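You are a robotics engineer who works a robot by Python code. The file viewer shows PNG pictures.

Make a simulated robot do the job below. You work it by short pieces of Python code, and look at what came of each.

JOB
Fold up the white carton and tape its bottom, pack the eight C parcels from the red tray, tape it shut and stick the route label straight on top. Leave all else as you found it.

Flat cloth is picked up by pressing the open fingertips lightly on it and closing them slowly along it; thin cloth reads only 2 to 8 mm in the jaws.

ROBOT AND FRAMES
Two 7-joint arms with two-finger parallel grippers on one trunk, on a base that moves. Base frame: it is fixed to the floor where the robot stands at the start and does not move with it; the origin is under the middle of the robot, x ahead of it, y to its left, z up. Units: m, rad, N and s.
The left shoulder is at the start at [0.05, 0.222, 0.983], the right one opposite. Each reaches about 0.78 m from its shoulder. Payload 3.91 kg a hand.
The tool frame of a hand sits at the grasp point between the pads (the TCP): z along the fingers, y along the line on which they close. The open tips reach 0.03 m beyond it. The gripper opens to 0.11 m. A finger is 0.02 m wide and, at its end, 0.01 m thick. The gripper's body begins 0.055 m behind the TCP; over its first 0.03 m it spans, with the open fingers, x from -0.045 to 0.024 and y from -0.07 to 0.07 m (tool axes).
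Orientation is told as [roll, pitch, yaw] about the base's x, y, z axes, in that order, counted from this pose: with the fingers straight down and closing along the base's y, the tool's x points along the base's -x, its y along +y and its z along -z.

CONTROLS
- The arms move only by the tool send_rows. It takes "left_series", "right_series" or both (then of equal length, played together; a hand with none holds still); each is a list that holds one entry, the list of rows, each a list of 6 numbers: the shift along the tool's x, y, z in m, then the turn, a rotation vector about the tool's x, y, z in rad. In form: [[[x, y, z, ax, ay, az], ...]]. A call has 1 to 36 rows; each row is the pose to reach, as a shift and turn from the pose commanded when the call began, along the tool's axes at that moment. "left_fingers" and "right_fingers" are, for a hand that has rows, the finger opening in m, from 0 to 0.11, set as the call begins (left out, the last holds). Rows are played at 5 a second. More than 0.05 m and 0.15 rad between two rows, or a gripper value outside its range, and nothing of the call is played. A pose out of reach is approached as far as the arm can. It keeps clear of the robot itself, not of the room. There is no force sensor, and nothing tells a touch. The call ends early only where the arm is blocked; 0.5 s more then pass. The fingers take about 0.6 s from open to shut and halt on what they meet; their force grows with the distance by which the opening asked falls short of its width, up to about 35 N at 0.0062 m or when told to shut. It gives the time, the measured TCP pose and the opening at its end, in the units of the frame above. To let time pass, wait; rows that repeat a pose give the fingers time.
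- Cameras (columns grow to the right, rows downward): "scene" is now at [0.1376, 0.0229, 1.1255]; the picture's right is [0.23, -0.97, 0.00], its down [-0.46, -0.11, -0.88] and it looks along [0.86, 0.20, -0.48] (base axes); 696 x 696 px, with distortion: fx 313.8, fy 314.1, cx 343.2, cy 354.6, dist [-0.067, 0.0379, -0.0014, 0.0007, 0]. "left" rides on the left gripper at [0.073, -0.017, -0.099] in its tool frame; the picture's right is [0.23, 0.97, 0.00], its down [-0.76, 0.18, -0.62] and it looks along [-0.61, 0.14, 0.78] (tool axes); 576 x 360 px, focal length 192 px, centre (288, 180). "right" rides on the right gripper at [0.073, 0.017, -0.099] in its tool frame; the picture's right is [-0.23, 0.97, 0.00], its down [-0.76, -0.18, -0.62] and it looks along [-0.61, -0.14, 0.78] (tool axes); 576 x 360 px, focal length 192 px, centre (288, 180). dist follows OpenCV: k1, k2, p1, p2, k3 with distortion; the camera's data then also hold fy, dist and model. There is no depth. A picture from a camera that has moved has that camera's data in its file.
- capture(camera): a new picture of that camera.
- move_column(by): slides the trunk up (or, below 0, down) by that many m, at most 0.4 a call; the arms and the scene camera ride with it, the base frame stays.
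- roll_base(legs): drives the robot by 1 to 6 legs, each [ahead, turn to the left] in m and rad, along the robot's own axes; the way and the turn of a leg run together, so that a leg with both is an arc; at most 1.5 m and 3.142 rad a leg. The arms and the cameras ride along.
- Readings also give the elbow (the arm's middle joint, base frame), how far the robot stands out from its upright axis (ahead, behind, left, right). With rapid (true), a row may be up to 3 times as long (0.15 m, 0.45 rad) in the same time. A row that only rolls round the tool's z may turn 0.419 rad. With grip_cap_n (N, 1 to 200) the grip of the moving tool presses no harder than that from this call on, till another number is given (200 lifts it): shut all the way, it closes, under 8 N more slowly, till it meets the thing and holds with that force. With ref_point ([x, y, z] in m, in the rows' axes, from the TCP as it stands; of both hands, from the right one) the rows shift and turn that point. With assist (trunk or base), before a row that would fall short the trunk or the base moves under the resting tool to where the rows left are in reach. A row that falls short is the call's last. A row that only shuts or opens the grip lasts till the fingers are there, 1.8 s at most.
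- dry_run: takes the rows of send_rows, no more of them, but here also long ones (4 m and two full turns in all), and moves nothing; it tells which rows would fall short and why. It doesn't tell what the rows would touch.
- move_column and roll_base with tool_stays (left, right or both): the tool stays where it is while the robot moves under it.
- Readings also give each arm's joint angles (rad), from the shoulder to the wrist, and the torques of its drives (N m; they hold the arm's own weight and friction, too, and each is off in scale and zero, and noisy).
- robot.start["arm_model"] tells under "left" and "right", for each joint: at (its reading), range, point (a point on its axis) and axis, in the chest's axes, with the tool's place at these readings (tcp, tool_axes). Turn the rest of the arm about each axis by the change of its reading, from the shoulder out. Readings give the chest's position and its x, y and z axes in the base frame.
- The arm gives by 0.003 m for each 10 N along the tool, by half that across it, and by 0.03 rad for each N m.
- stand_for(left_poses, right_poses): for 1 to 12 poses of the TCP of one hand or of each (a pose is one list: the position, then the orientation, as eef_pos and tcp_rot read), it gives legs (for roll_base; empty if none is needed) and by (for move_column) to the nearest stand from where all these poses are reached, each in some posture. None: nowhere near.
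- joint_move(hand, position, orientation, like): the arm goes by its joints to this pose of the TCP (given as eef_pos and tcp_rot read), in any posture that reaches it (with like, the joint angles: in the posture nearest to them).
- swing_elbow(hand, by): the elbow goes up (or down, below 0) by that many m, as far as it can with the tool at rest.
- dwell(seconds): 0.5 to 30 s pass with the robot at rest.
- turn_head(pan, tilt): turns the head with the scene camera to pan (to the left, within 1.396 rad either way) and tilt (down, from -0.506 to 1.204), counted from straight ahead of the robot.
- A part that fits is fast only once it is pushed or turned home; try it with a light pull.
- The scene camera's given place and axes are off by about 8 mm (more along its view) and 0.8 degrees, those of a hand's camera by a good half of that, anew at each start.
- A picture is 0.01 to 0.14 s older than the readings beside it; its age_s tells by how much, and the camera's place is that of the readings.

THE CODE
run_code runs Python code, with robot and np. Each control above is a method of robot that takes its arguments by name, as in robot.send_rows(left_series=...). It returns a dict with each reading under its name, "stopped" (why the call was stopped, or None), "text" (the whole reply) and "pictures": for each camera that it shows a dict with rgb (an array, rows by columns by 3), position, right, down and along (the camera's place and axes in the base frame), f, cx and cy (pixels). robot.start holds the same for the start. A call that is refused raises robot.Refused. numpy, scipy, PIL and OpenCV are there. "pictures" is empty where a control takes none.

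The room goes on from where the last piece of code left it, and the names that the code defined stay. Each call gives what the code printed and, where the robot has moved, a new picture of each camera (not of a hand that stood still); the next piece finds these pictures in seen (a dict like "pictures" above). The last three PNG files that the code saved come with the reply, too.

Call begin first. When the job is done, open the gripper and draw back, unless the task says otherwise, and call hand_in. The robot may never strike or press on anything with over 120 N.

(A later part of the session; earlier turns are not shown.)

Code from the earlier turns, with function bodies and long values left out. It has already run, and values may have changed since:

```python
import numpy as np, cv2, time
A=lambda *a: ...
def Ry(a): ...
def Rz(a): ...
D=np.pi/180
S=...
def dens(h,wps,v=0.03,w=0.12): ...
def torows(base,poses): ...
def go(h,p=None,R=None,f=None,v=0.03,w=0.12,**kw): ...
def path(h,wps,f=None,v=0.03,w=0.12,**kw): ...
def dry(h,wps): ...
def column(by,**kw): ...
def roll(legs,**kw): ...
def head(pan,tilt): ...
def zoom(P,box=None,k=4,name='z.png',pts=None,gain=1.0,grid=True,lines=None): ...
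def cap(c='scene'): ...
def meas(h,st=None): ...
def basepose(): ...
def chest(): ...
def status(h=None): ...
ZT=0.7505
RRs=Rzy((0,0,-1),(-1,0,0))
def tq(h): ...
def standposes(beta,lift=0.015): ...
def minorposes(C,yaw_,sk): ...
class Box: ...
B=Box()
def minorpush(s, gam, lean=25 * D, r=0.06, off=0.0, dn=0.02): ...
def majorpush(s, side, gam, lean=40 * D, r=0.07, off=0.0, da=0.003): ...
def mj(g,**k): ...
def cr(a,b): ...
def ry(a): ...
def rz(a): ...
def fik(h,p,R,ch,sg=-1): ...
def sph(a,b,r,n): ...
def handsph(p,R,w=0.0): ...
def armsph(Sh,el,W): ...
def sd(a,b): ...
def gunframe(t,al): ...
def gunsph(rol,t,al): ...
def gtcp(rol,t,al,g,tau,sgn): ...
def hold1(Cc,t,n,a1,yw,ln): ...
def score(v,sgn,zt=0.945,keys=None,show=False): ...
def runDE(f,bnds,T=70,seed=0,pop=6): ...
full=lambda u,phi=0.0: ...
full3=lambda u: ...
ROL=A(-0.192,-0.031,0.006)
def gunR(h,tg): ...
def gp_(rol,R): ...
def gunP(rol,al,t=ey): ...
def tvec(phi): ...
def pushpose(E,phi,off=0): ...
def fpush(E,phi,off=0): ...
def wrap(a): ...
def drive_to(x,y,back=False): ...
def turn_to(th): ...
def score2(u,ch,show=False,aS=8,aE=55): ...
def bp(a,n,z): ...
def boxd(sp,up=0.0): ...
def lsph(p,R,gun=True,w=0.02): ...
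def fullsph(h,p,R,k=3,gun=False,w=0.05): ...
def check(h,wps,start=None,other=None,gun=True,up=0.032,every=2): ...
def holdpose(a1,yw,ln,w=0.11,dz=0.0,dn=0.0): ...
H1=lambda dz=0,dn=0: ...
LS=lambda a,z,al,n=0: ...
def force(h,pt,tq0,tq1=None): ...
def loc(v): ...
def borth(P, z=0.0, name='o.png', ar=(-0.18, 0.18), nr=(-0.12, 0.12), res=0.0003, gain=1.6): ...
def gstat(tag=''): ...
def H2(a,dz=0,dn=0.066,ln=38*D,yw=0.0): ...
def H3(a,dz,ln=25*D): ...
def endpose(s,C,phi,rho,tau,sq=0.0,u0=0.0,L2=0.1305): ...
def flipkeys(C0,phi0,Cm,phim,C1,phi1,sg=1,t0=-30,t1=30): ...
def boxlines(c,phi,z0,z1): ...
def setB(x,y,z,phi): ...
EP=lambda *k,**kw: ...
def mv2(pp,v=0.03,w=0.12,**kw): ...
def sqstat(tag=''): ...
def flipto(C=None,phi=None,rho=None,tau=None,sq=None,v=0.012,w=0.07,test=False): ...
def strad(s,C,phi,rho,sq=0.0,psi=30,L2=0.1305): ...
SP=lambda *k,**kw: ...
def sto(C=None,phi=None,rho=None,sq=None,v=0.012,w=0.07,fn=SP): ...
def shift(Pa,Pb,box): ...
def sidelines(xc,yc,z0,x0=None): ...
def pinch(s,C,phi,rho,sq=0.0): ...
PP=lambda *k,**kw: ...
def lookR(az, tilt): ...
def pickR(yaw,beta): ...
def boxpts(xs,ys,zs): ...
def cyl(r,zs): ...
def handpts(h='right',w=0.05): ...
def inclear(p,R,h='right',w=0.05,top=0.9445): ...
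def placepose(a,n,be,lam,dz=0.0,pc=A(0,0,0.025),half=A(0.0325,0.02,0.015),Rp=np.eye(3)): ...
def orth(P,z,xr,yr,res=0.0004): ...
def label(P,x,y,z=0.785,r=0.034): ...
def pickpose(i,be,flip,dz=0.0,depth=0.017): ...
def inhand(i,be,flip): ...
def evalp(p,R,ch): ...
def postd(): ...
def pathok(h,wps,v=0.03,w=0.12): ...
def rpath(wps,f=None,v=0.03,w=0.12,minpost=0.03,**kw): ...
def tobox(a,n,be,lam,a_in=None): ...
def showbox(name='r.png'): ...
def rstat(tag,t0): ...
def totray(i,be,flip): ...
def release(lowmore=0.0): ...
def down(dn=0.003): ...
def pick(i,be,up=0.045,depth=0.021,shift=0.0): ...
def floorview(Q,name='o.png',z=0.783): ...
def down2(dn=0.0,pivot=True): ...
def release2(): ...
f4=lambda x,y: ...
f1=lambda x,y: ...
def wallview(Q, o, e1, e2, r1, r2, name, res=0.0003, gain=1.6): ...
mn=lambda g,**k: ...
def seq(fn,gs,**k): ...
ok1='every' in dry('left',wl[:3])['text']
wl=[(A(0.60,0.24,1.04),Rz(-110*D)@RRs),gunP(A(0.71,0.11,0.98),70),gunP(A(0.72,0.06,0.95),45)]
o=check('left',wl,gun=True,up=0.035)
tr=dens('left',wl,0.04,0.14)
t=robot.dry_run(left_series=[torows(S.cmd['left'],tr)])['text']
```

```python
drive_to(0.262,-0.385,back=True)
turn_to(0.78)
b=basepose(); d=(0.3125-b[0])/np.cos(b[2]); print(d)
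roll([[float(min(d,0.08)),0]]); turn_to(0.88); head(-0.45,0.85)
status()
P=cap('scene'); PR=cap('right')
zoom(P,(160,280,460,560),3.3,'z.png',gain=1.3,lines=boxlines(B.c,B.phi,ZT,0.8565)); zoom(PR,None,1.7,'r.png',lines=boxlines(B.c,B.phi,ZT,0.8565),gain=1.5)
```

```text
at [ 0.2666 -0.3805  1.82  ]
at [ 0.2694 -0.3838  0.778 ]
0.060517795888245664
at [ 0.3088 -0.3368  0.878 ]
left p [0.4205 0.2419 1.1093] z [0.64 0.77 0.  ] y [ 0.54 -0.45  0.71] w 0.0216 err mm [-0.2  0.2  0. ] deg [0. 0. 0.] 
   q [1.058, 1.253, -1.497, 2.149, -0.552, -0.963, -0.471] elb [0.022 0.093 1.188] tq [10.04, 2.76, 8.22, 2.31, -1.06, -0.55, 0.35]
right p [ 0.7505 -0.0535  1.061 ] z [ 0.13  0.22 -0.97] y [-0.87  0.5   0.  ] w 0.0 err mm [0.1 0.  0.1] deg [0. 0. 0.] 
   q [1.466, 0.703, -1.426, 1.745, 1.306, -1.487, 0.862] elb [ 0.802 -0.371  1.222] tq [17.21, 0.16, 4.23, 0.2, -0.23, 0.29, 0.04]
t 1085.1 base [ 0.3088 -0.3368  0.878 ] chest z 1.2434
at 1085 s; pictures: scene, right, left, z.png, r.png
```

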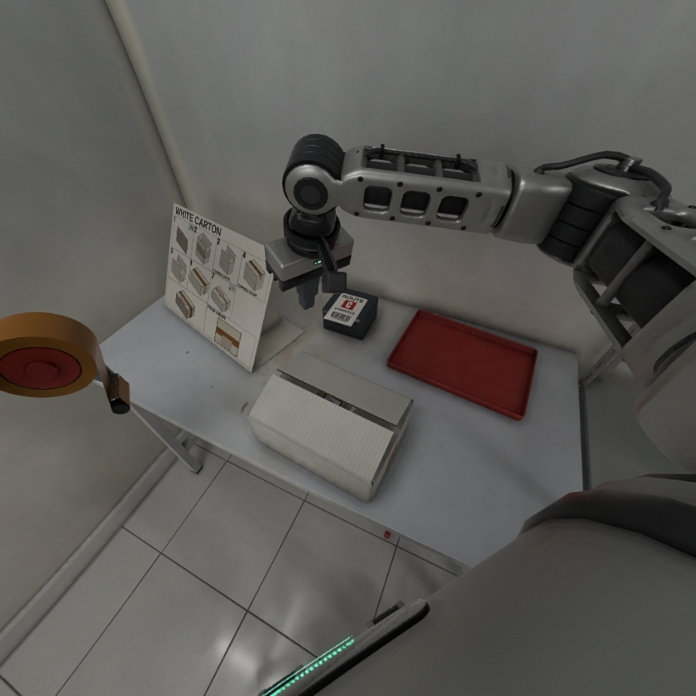

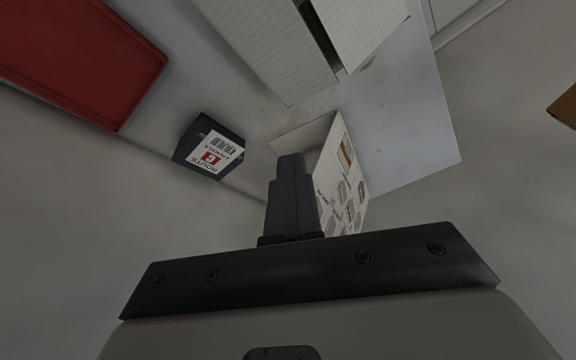

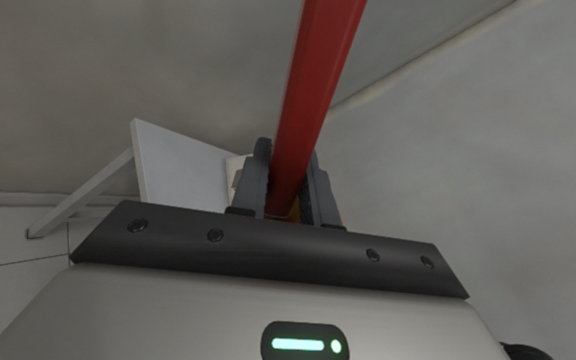

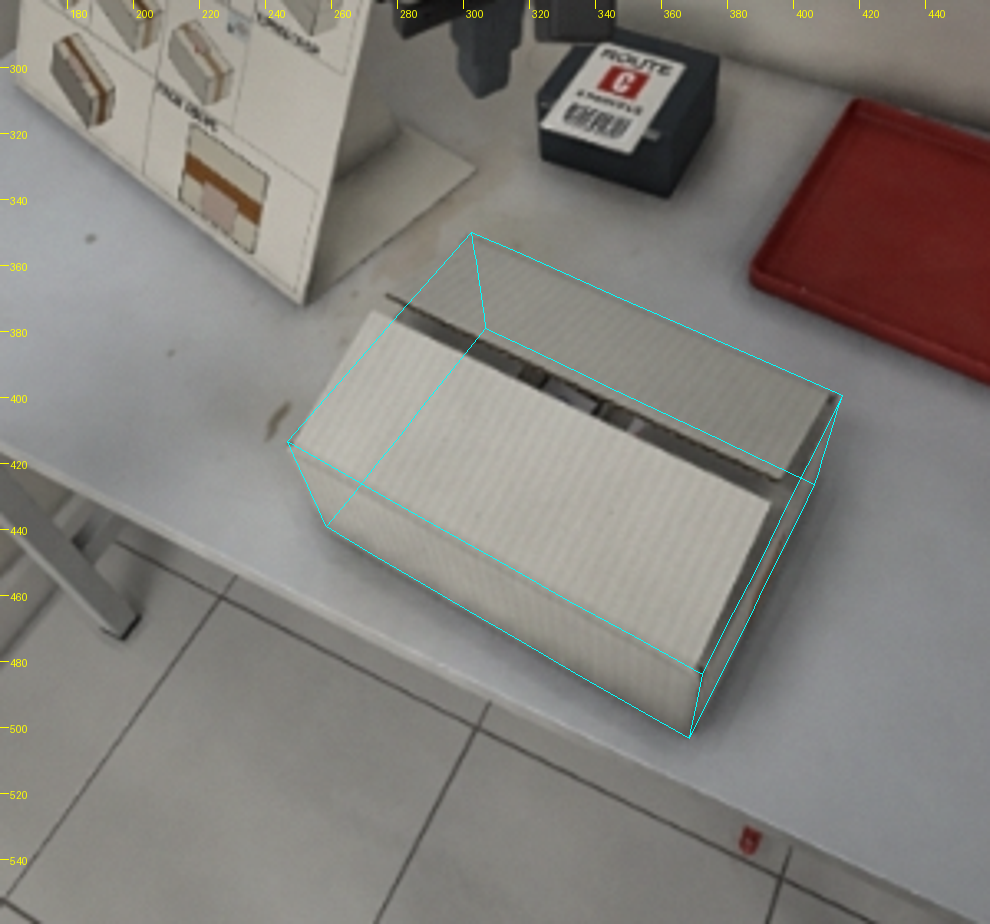

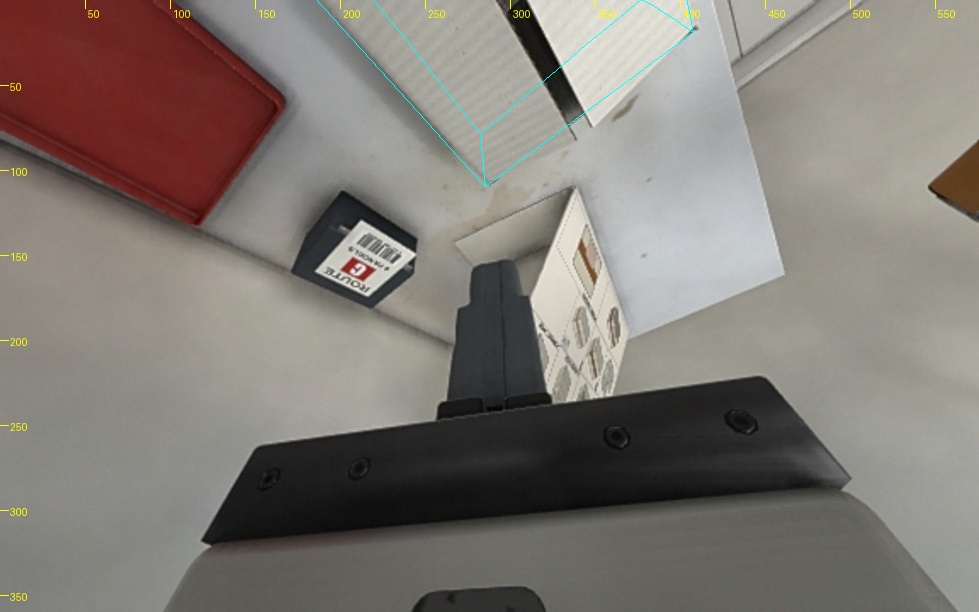

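```python
setB(0.689,-0.1175,0.8565,0.088)
RW=(A(0.90,-0.22,1.02),H1()[1]); print(np.round(H1()[0],3),np.round(H1()[1],2))
rpath([RW],f=0.11); column(1.205-chest()[0][2]); rpath([(A(0.91,-0.22,0.99),H1()[1])])
wl=[LS(0.13,0.11,42,n=-0.08),LS(0.0,0.09,25),LS(-0.12,0.08,10),LS(-0.17,0.05,8),LS(-0.168,-0.05,8)]
o=check('left',wl,gun=True,up=0.033); print(np.round(o[:,0],2)); print(np.round(o[:,1],2)); print(np.round(o[:,2],3))
tr=dens('left',wl,0.04,0.14); t=robot.dry_run(left_series=[torows(S.cmd['left'],tr)])['text']; print(len(tr),t); status('right'); print(postd())
```

```text
[ 0.697 -0.076  0.887] [[-0.86 -0.29 -0.42]
 [-0.26  0.96 -0.13]
 [ 0.43  0.   -0.9 ]]
left 29 min margin,other,box,card,post [-0.086  0.064  0.024  0.183  0.242] at [ 8 24 23  9 24]
[ 0.37  0.38  0.41  0.44  0.48  0.54  0.6   0.68 -0.09  0.68  0.65  0.61  0.57  0.55  0.53  0.53  0.48  0.45  0.43  0.41  0.41  0.41  0.35  0.29  0.23  0.24
  0.25  0.26  0.26]
[0.44 0.42 0.4  0.38 0.36 0.34 0.32 0.3  0.29 0.26 0.24 0.22 0.2  0.18 0.16 0.14 0.13 0.13 0.13 0.13 0.11 0.09 0.08 0.07 0.06 0.08 0.09 0.1  0.11]
[0.146 0.123 0.103 0.085 0.072 0.062 0.059 0.06  0.066 0.062 0.058 0.055 0.052 0.05  0.047 0.045 0.043 0.041 0.039 0.037 0.036 0.036 0.026 0.024 0.031 0.027
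 0.027 0.026 0.025]
22 every row is in reach
right p [ 0.9092 -0.2186  0.99  ] z [-0.42 -0.12 -0.9 ] y [-0.29  0.96  0.  ] w 0.11 err mm [-0.8  1.4  0. ] deg [ 0.1 -0.  -0. ] 
   q [1.407, 0.86, -1.41, 0.958, 1.751, -1.885, 0.716] elb [ 0.81  -0.422  1.172] tq [17.95, 1.15, 3.1, 0.32, 0.24, -0.31, 0.07]
t 1090.4 base [ 0.3088 -0.3368  0.878 ] chest z 1.2051
0.184
at 1090 s; pictures: scene, right, left
```

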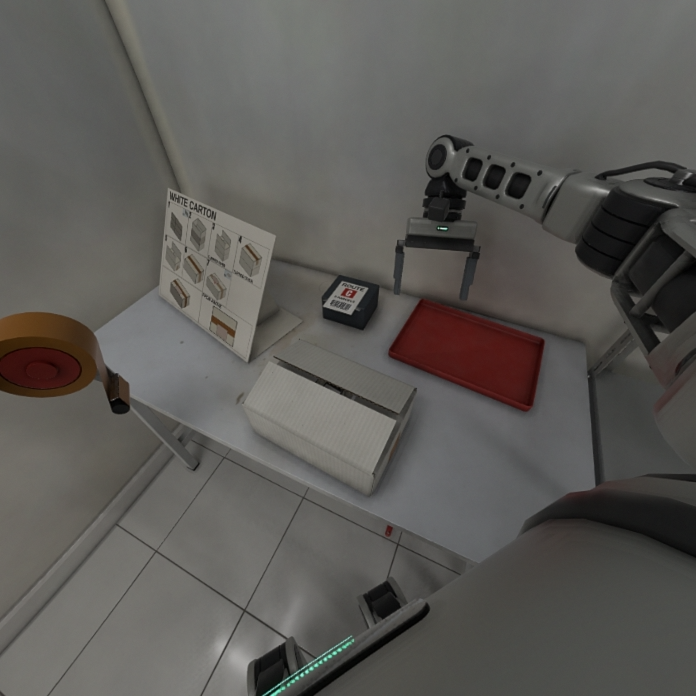

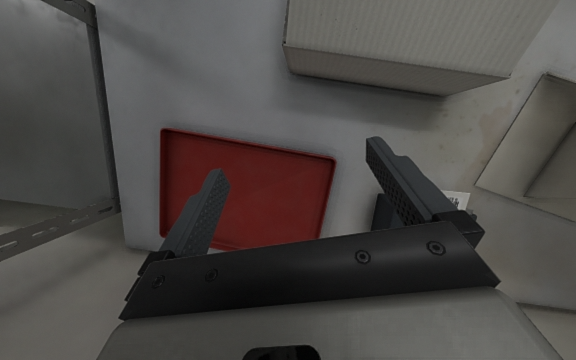

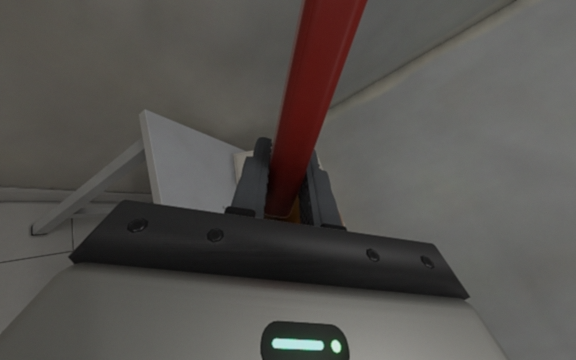

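```python
path('left',wl[:3],v=0.025,w=0.1); status('left'); P1=cap('scene')
path('left',wl[3:],v=0.015,w=0.1); status('left')
tl0=tq('left'); gstat('ready')
P=cap('scene'); PR=cap('right'); p,R=meas('left'); rp=[p+R@(ROL+A(0,0,z)) for z in(-0.025,0,0.025)]
zoom(P,(200,250,560,600),2.8,'z.png',gain=1.3,pts=rp,lines=boxlines(B.c,B.phi,ZT,0.8565)); zoom(PR,None,1.7,'r.png',pts=rp,lines=boxlines(B.c,B.phi,ZT,0.8565),gain=1.5)
```

```text
left p [ 0.673  -0.2338  1.1343] z [ 1.   -0.09  0.  ] y [-0.09 -0.98  0.17] w 0.0216 err mm [ 0.3 -0.1  3.3] deg [ 0.  -0.1 -0.2] 
   q [1.684, -0.079, -1.881, 2.107, -0.19, -1.232, -1.042] elb [0.39  0.039 1.228] tq [10.87, 0.88, 8.61, 0.15, -1.35, -0.57, 0.19]
t 1096.5 base [ 0.3088 -0.3368  0.878 ] chest z 1.2023
left p [ 0.6688 -0.2886  1.002 ] z [ 1.   -0.09 -0.  ] y [-0.09 -0.99  0.14] w 0.0216 err mm [ 0.9 -0.3  1.1] deg [-0.   0.1 -0.1] 
   q [1.185, -0.208, -2.072, 1.848, -0.578, -1.267, -1.154] elb [ 0.401 -0.007  1.088] tq [8.89, -4.0, 7.99, 3.09, -1.31, -0.46, 0.11]
t 1099.3 base [ 0.3088 -0.3368  0.878 ] chest z 1.2031
ready rol [-168.3    0.7  -49. ] dev [-0.3  0.7  1. ] F [ 0.  0. -0.] t7 0.00 w 0.0216
at 1099 s; pictures: scene, left, z.png, r.png
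```

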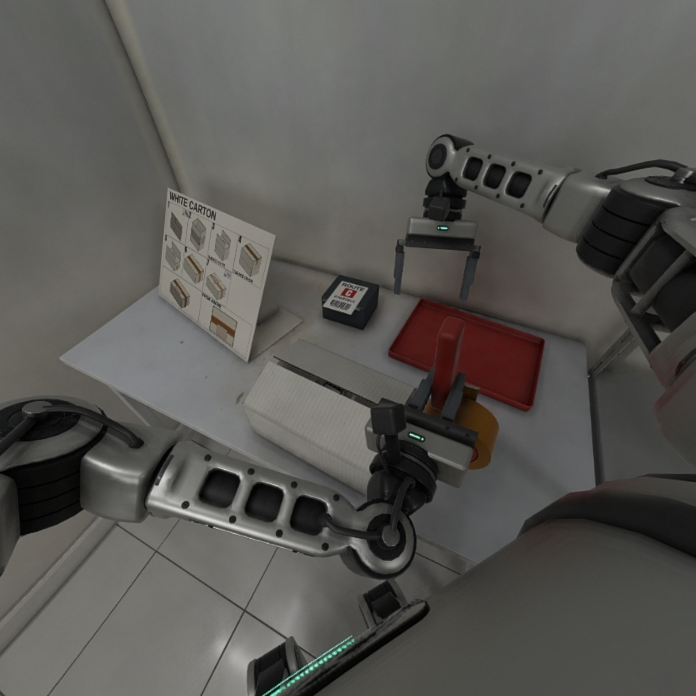

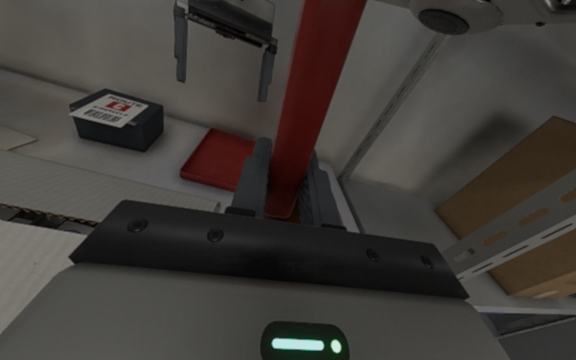

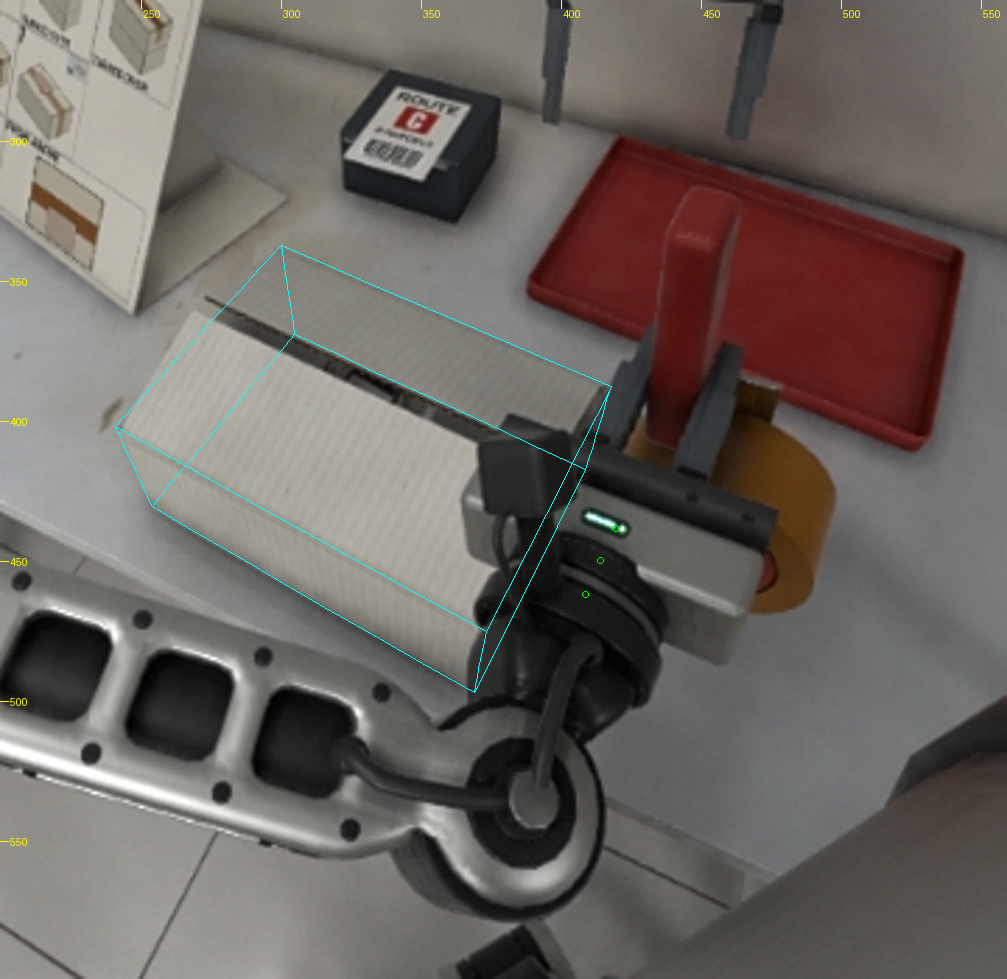

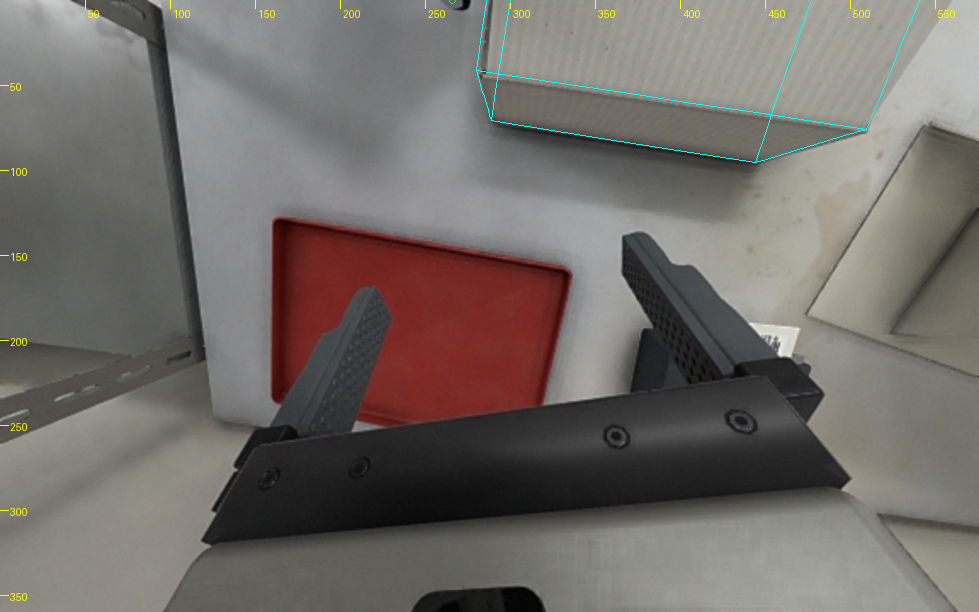

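```python
wr=[H1(0.08,0.06),H1(0.045)]
o=check('right',wr,gun=True,up=0.033)
if o[:,1].min()>0.02:
    rpath(wr,v=0.02); tr0=tq('right'); rpath([H1(0.004)],v=0.006)
    for dz in(0.0,-0.003,-0.005,-0.007,-0.009):
        rpath([H1(dz)],v=0.003); p,R=meas('right'); tip=p+R@A(-0.009,0,0.029); F=loc(force('right',tip,tr0)); print(dz,np.round(loc(tip-B.c),4),np.round(F,1))
        if F[2]>15: break
P=cap('scene'); PR=cap('right'); status()
zoom(P,(200,250,560,600),2.8,'z.png',gain=1.3,lines=boxlines(B.c,B.phi,ZT,0.8565)); zoom(PR,None,1.7,'r.png',lines=boxlines(B.c,B.phi,ZT,0.8565),gain=1.5)
```

```text
right 10 min margin,other,box,card,post [0.188 0.048 0.012 0.12  0.144] at [0 9 9 6 0]
0.0 [0.0391 0.001  0.0038] [-2.3  0.6  5.8]
-0.003 [0.0395 0.0011 0.0019] [-1.   1.4  6.6]
-0.005 [ 0.0399  0.0011 -0.0013] [-0.2 -0.5  7.4]
-0.007 [ 0.0399  0.0011 -0.0016] [-3.1  0.6 12.6]
-0.009 [ 0.0399  0.0011 -0.0016] [-4.5  0.8 15.6]
left p [ 0.6671 -0.2894  1.003 ] z [ 1.   -0.09 -0.  ] y [-0.09 -0.99  0.14] w 0.0216 err mm [-0.8 -1.1  2.1] deg [ 0.1  0.1 -0.1] 
   q [1.183, -0.208, -2.075, 1.847, -0.579, -1.265, -1.152] elb [ 0.4   -0.008  1.09 ] tq [8.63, -4.35, 8.16, 2.72, -1.53, -0.44, 0.19]
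right p [ 0.698  -0.0766  0.8849] z [-0.42 -0.12 -0.9 ] y [-0.28  0.96  0.  ] w 0.1099 err mm [ 1.1 -0.2  7.4] deg [ 0.   0.1 -0.3] 
   q [1.189, 0.524, -1.443, 1.269, 1.714, -1.527, 1.29] elb [ 0.774 -0.336  1.107] tq [11.67, -0.19, 1.58, -0.14, -1.0, 1.21, -0.25]
t 1106.7 base [ 0.3087 -0.3369  0.878 ] chest z 1.2055
at 1107 s; pictures: scene, right, z.png, r.png
```

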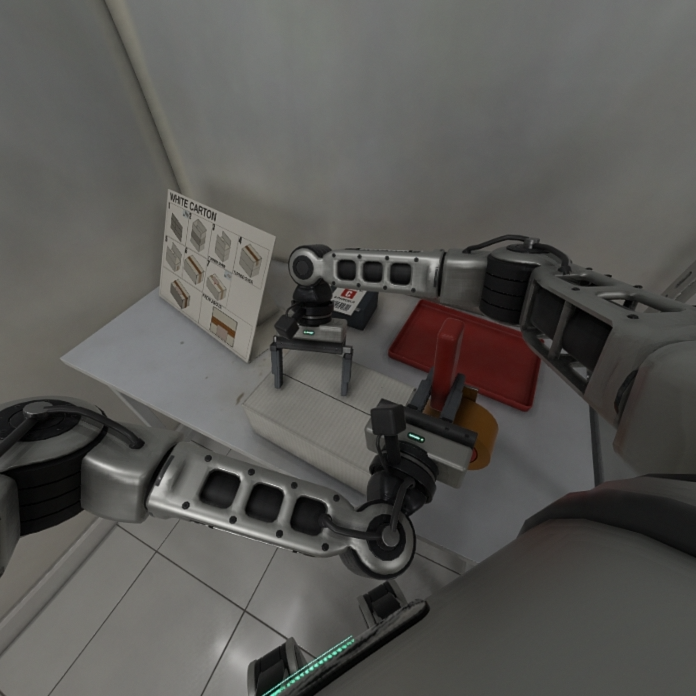

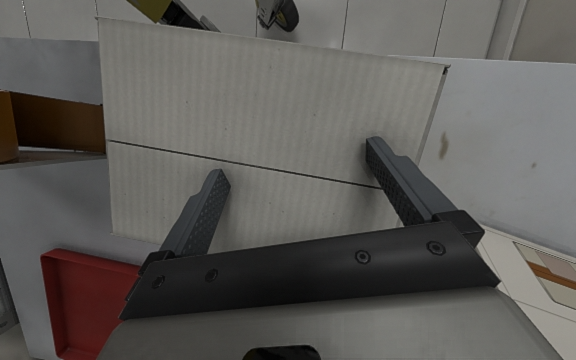

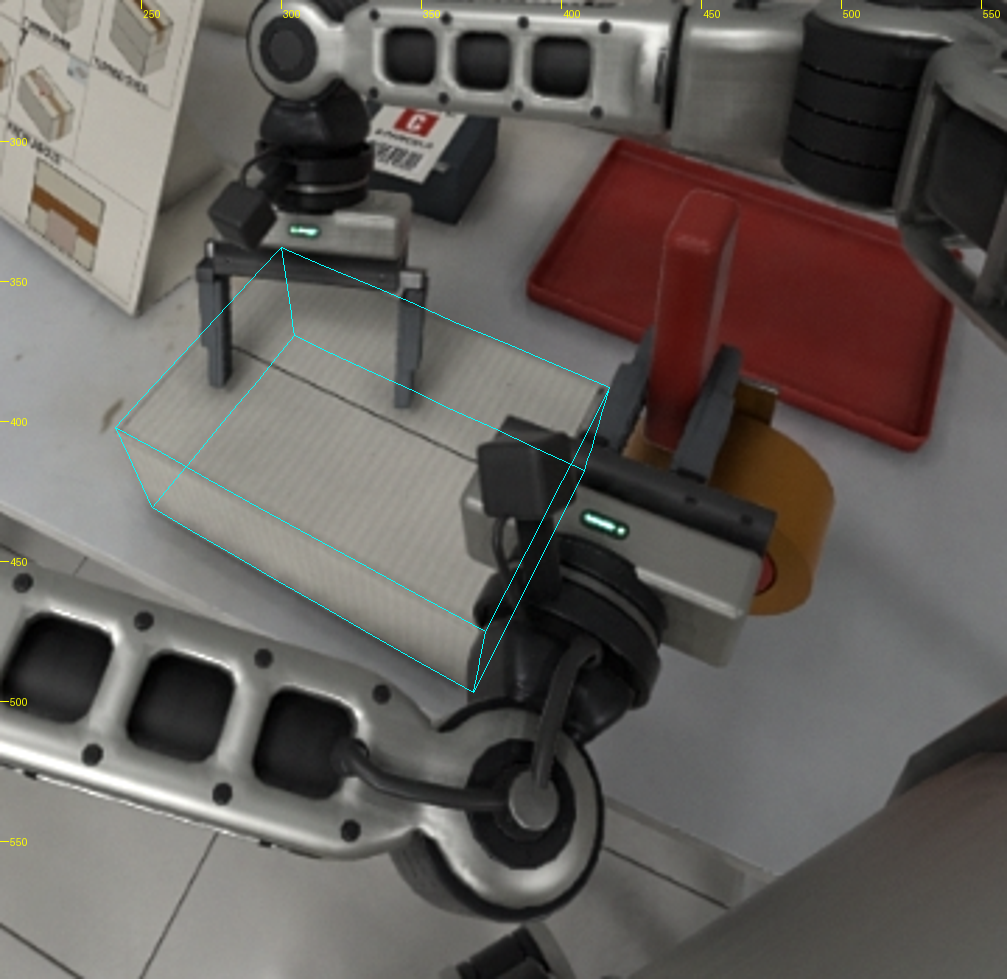

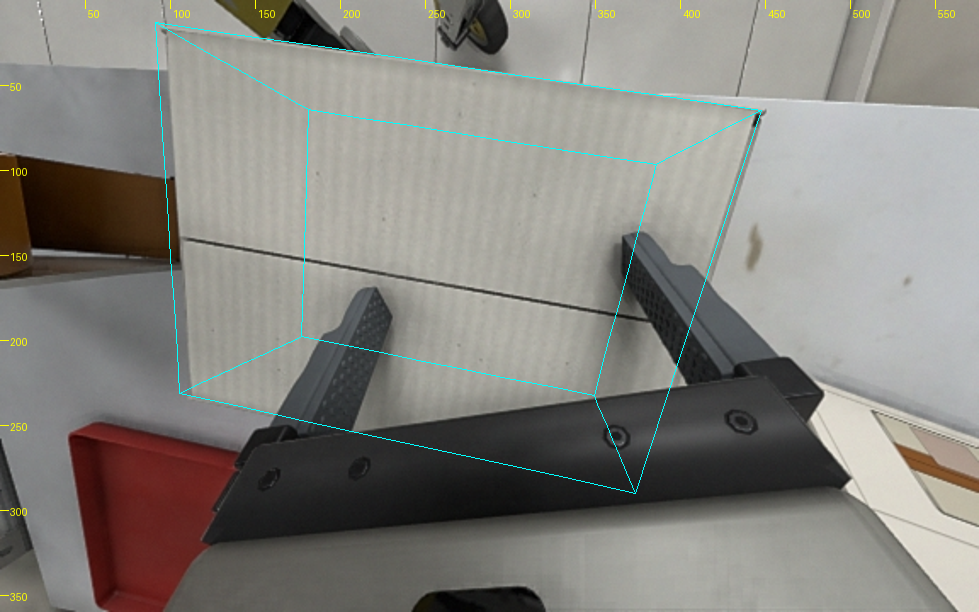

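```python
borth(PR,-0.001,'o.png')
go('left',*LS(-0.152,-0.053,8),v=0.006); tl0=tq('left'); gstat('free')
for a in(-0.147,-0.144,-0.142,-0.140,-0.138,-0.136,-0.134):
    go('left',*LS(a,-0.053,8),v=0.003); gstat(a)
    p,R=meas('left'); F=loc(force('left',p+R@ROL,tl0))
    if F[0]<-3.8: break
aW=a
PR=cap('right'); zoom(PR,(0,0,260,240),4,'r.png',gain=1.6)
```

```text
free rol [-152.9   -2.1  -50.5] dev [-0.9 -2.1  2.5] F [ 0.  0. -0.] t7 0.00 w 0.0216
-0.147 rol [-146.3    0.1  -51.4] dev [0.7 0.1 1.6] F [ 0.3 -1.5  1.2] t7 0.05 w 0.0216
-0.144 rol [-146.3    0.2  -51.3] dev [-2.3  0.2  1.7] F [-1.4 -1.6  1.2] t7 -0.27 w 0.0216
-0.142 rol [-145.9    0.5  -50.3] dev [-3.9  0.5  2.7] F [-2.8  0.2 -0.2] t7 -0.55 w 0.0216
-0.14 rol [-145.3   -1.7  -51.3] dev [-5.3 -1.7  1.7] F [-3.5 -1.   1.2] t7 -0.69 w 0.0216
-0.138 rol [-146.3   -0.3  -50.1] dev [-8.3 -0.3  2.9] F [-4.5  0.5 -0.8] t7 -0.88 w 0.0216
at 1112 s; pictures: scene, left, o.png, r.png
```

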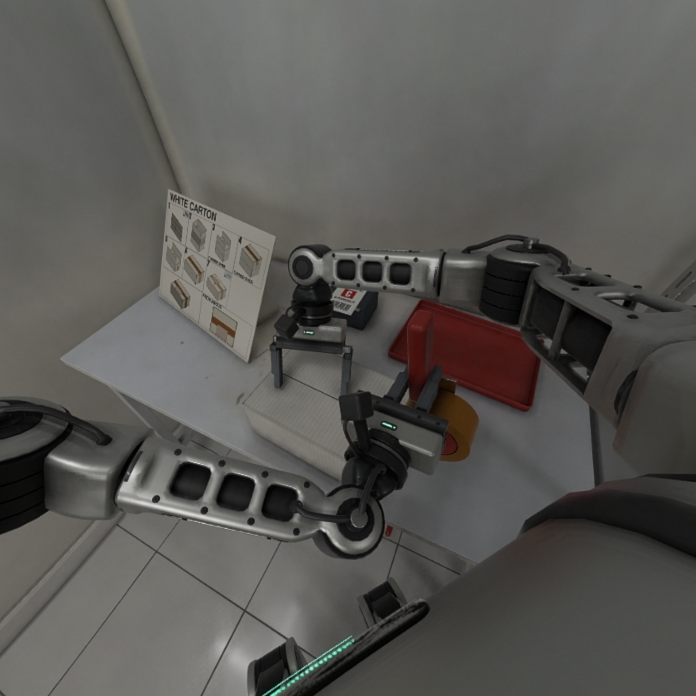

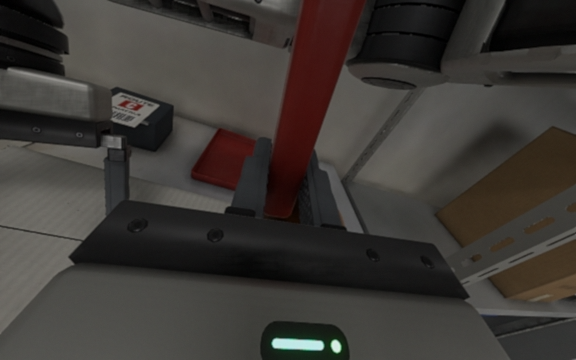

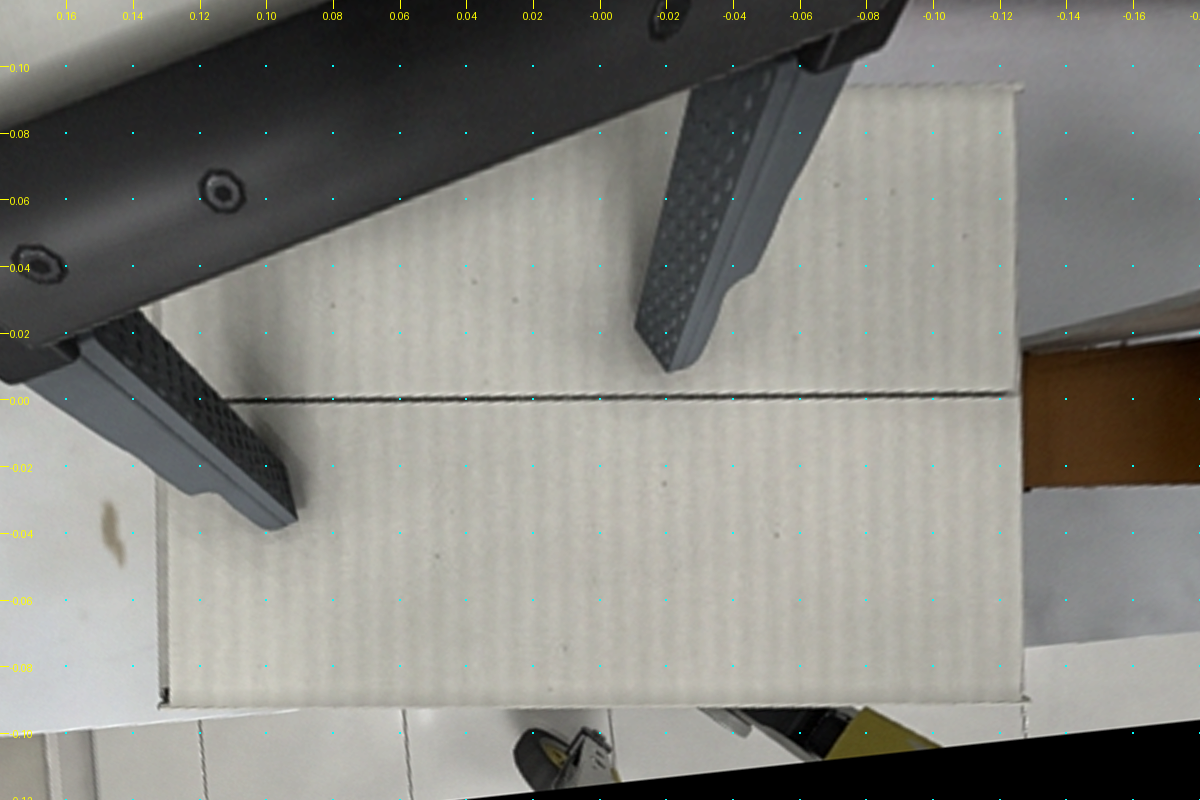

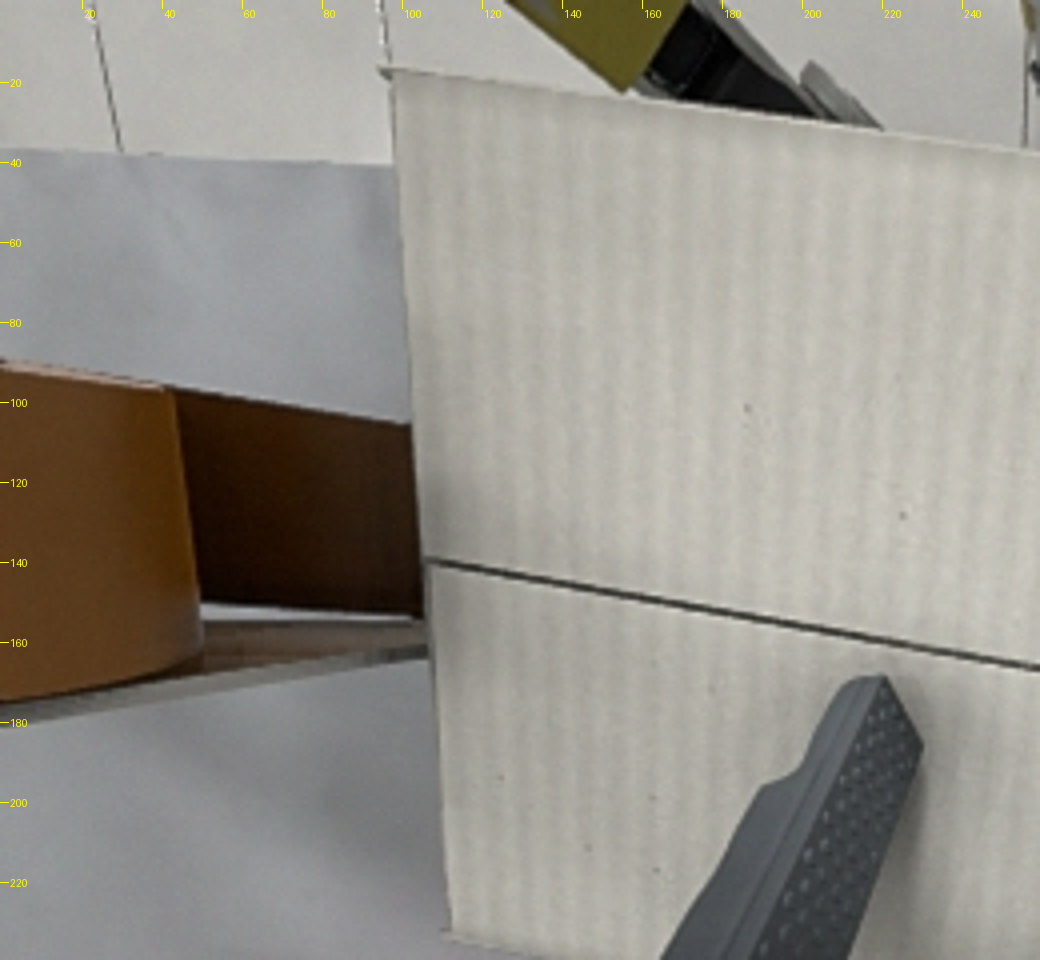

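```python
def t7(): return tq('left')[6]-tl0[6]
def step(a,z,al=8,v=0.004,lim=1.25,n=0):
    go('left',*LS(a,z,al,n),v=v); gstat('%.4f %.4f %d'%(a,z,al))
    if abs(t7())>lim: raise RuntimeError('torque')
step(-0.1385,-0.035); step(-0.1385,-0.018); step(-0.1385,-0.006)
step(-0.1385,0.002); step(-0.1375,0.007); step(-0.135,0.010); step(-0.131,0.0115); step(-0.127,0.0115); step(-0.122,0.0112); step(-0.115,0.011)
PR=cap('right'); zoom(PR,(0,0,260,240),4,'r.png',gain=1.6)
```

```text
-0.1385 -0.0350 8 rol [-145.9   -2.1  -33.9] dev [-7.4 -2.1  1.1] F [-3.5 -1.3  0.5] t7 -0.68 w 0.0216
-0.1385 -0.0180 8 rol [-145.2   -0.8  -16.7] dev [-6.7 -0.8  1.3] F [-4.1 -1.7  0.7] t7 -0.80 w 0.0216
-0.1385 -0.0060 8 rol [-145.2   -1.8   -4. ] dev [-6.7 -1.8  2. ] F [-3.9 -1.4  0.7] t7 -0.75 w 0.0216
-0.1385 0.0020 8 rol [-140.2   -0.5    3.5] dev [-1.7 -0.5  1.5] F [-2.1 -1.5  2.8] t7 -0.41 w 0.0216
-0.1375 0.0070 8 rol [-136.7   -0.2    8.4] dev [ 0.8 -0.2  1.4] F [-0.  -1.4  0.7] t7 0.00 w 0.0216
-0.1350 0.0100 8 rol [-135.7   -1.    11.3] dev [-0.7 -1.   1.3] F [ 0.2 -2.   1.1] t7 0.04 w 0.0216
-0.1310 0.0115 8 rol [-129.6   -1.1   11.2] dev [ 1.4 -1.1 -0.3] F [-0.1 -2.5  1.6] t7 0.00 w 0.0216
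-0.1270 0.0115 8 rol [-125.8    0.1   13.8] dev [1.2 0.1 2.3] F [ 0.2 -2.3  1.3] t7 0.06 w 0.0216
-0.1220 0.0112 8 rol [-122.6   -0.4   12.3] dev [-0.6 -0.4  1.1] F [ 0.1 -3.2  1.8] t7 0.03 w 0.0216
-0.1150 0.0110 8 rol [-114.4   -0.6   12.5] dev [ 0.6 -0.6  1.5] F [ 0.1 -1.5  0.7] t7 0.04 w 0.0216
at 1120 s; pictures: scene, left, r.png
```

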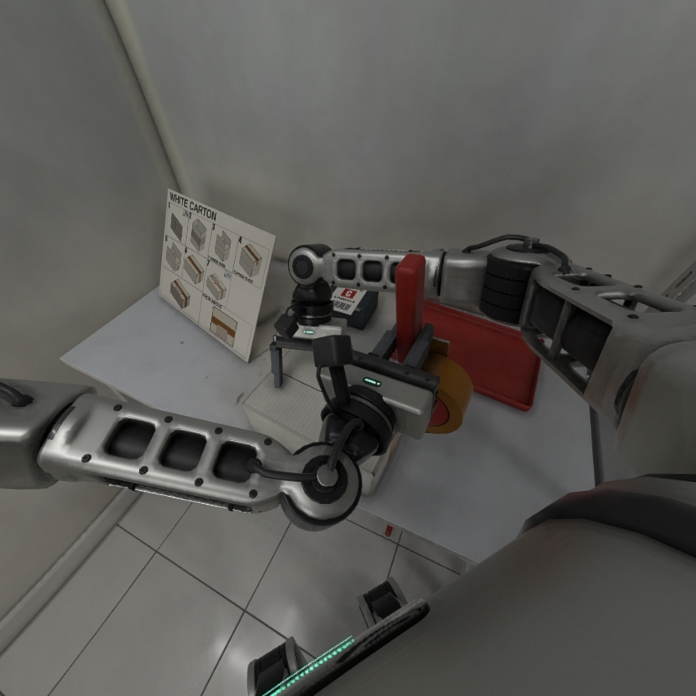

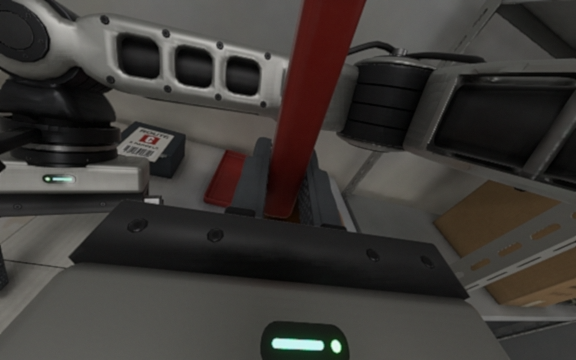

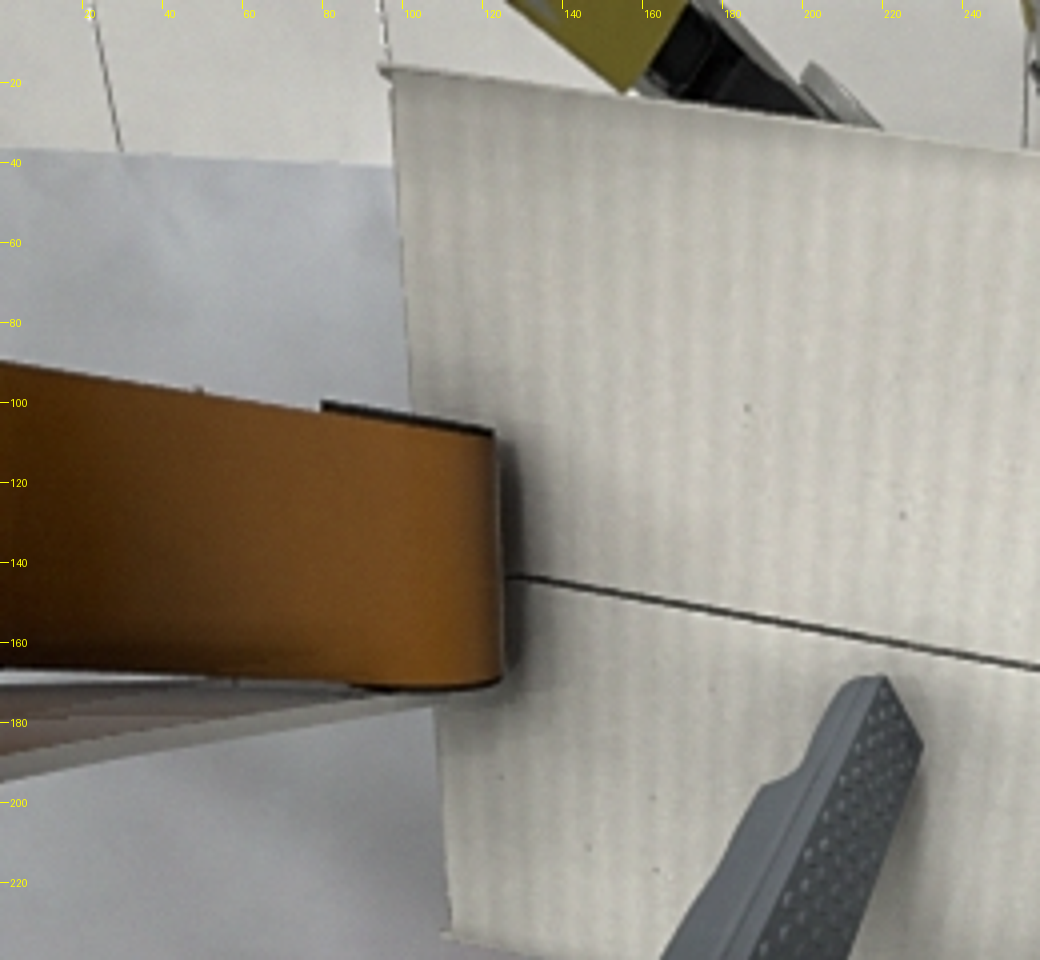

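```python
def Fz():
    p,R=meas('left'); return loc(force('left',p+R@ROL,tl0))[2]
F0=Fz()
for z in(0.0095,0.008,0.007,0.006,0.005,0.004):
    step(-0.117,z)
    if Fz()-F0>7.5: break
zT=z
step(-0.10,zT); step(-0.085,zT); step(-0.074,zT)
P=cap('scene'); PR=cap('right'); zoom(PR,(0,0,260,240),4,'r.png',gain=1.6); zoom(P,(280,330,480,530),5,'z.png',gain=1.5); status()
```

```text
-0.1170 0.0095 8 rol [-115.9   -1.2   11.8] dev [ 1.1 -1.2  2.3] F [-0.2 -2.7  3.5] t7 -0.01 w 0.0216
-0.1170 0.0080 8 rol [-115.    -0.9   12.3] dev [ 2.  -0.9  4.3] F [ 0.4 -4.4  9.6] t7 0.13 w 0.0216
-0.1000 0.0080 8 rol [-102.5   -1.1   12.2] dev [-2.5 -1.1  4.2] F [-1.2 -1.8 10.8] t7 -0.17 w 0.0216
-0.0850 0.0080 8 rol [-87.3  -0.2  12.5] dev [-2.3 -0.2  4.5] F [-1.3 -2.8 12.3] t7 -0.18 w 0.0216
-0.0740 0.0080 8 rol [-74.3   1.   11.2] dev [-0.3  1.   3.2] F [-1.1 -2.8  9.7] t7 -0.14 w 0.0216
left p [ 0.677  -0.1942  1.0622] z [ 1.   -0.09  0.  ] y [-0.09 -0.99  0.14] w 0.0216 err mm [0.9 0.5 3.3] deg [-0.2 -0.  -0.2] 
   q [1.389, 0.07, -1.946, 2.012, -0.485, -1.075, -1.126] elb [0.358 0.065 1.144] tq [9.89, -0.36, 5.25, 0.69, 0.01, -0.19, 0.02]
right p [ 0.698  -0.0762  0.8849] z [-0.41 -0.12 -0.9 ] y [-0.29  0.96 -0.  ] w 0.1099 err mm [1.1 0.2 7.4] deg [-0.  -0.1 -0.1] 
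   q [1.19, 0.524, -1.443, 1.267, 1.712, -1.527, 1.29] elb [ 0.774 -0.338  1.106] tq [12.44, 0.59, 1.47, 0.35, -0.67, 0.92, -0.15]
t 1123.8 base [ 0.3088 -0.3368  0.878 ] chest z 1.2045
at 1124 s; pictures: scene, left, r.png, z.png
```

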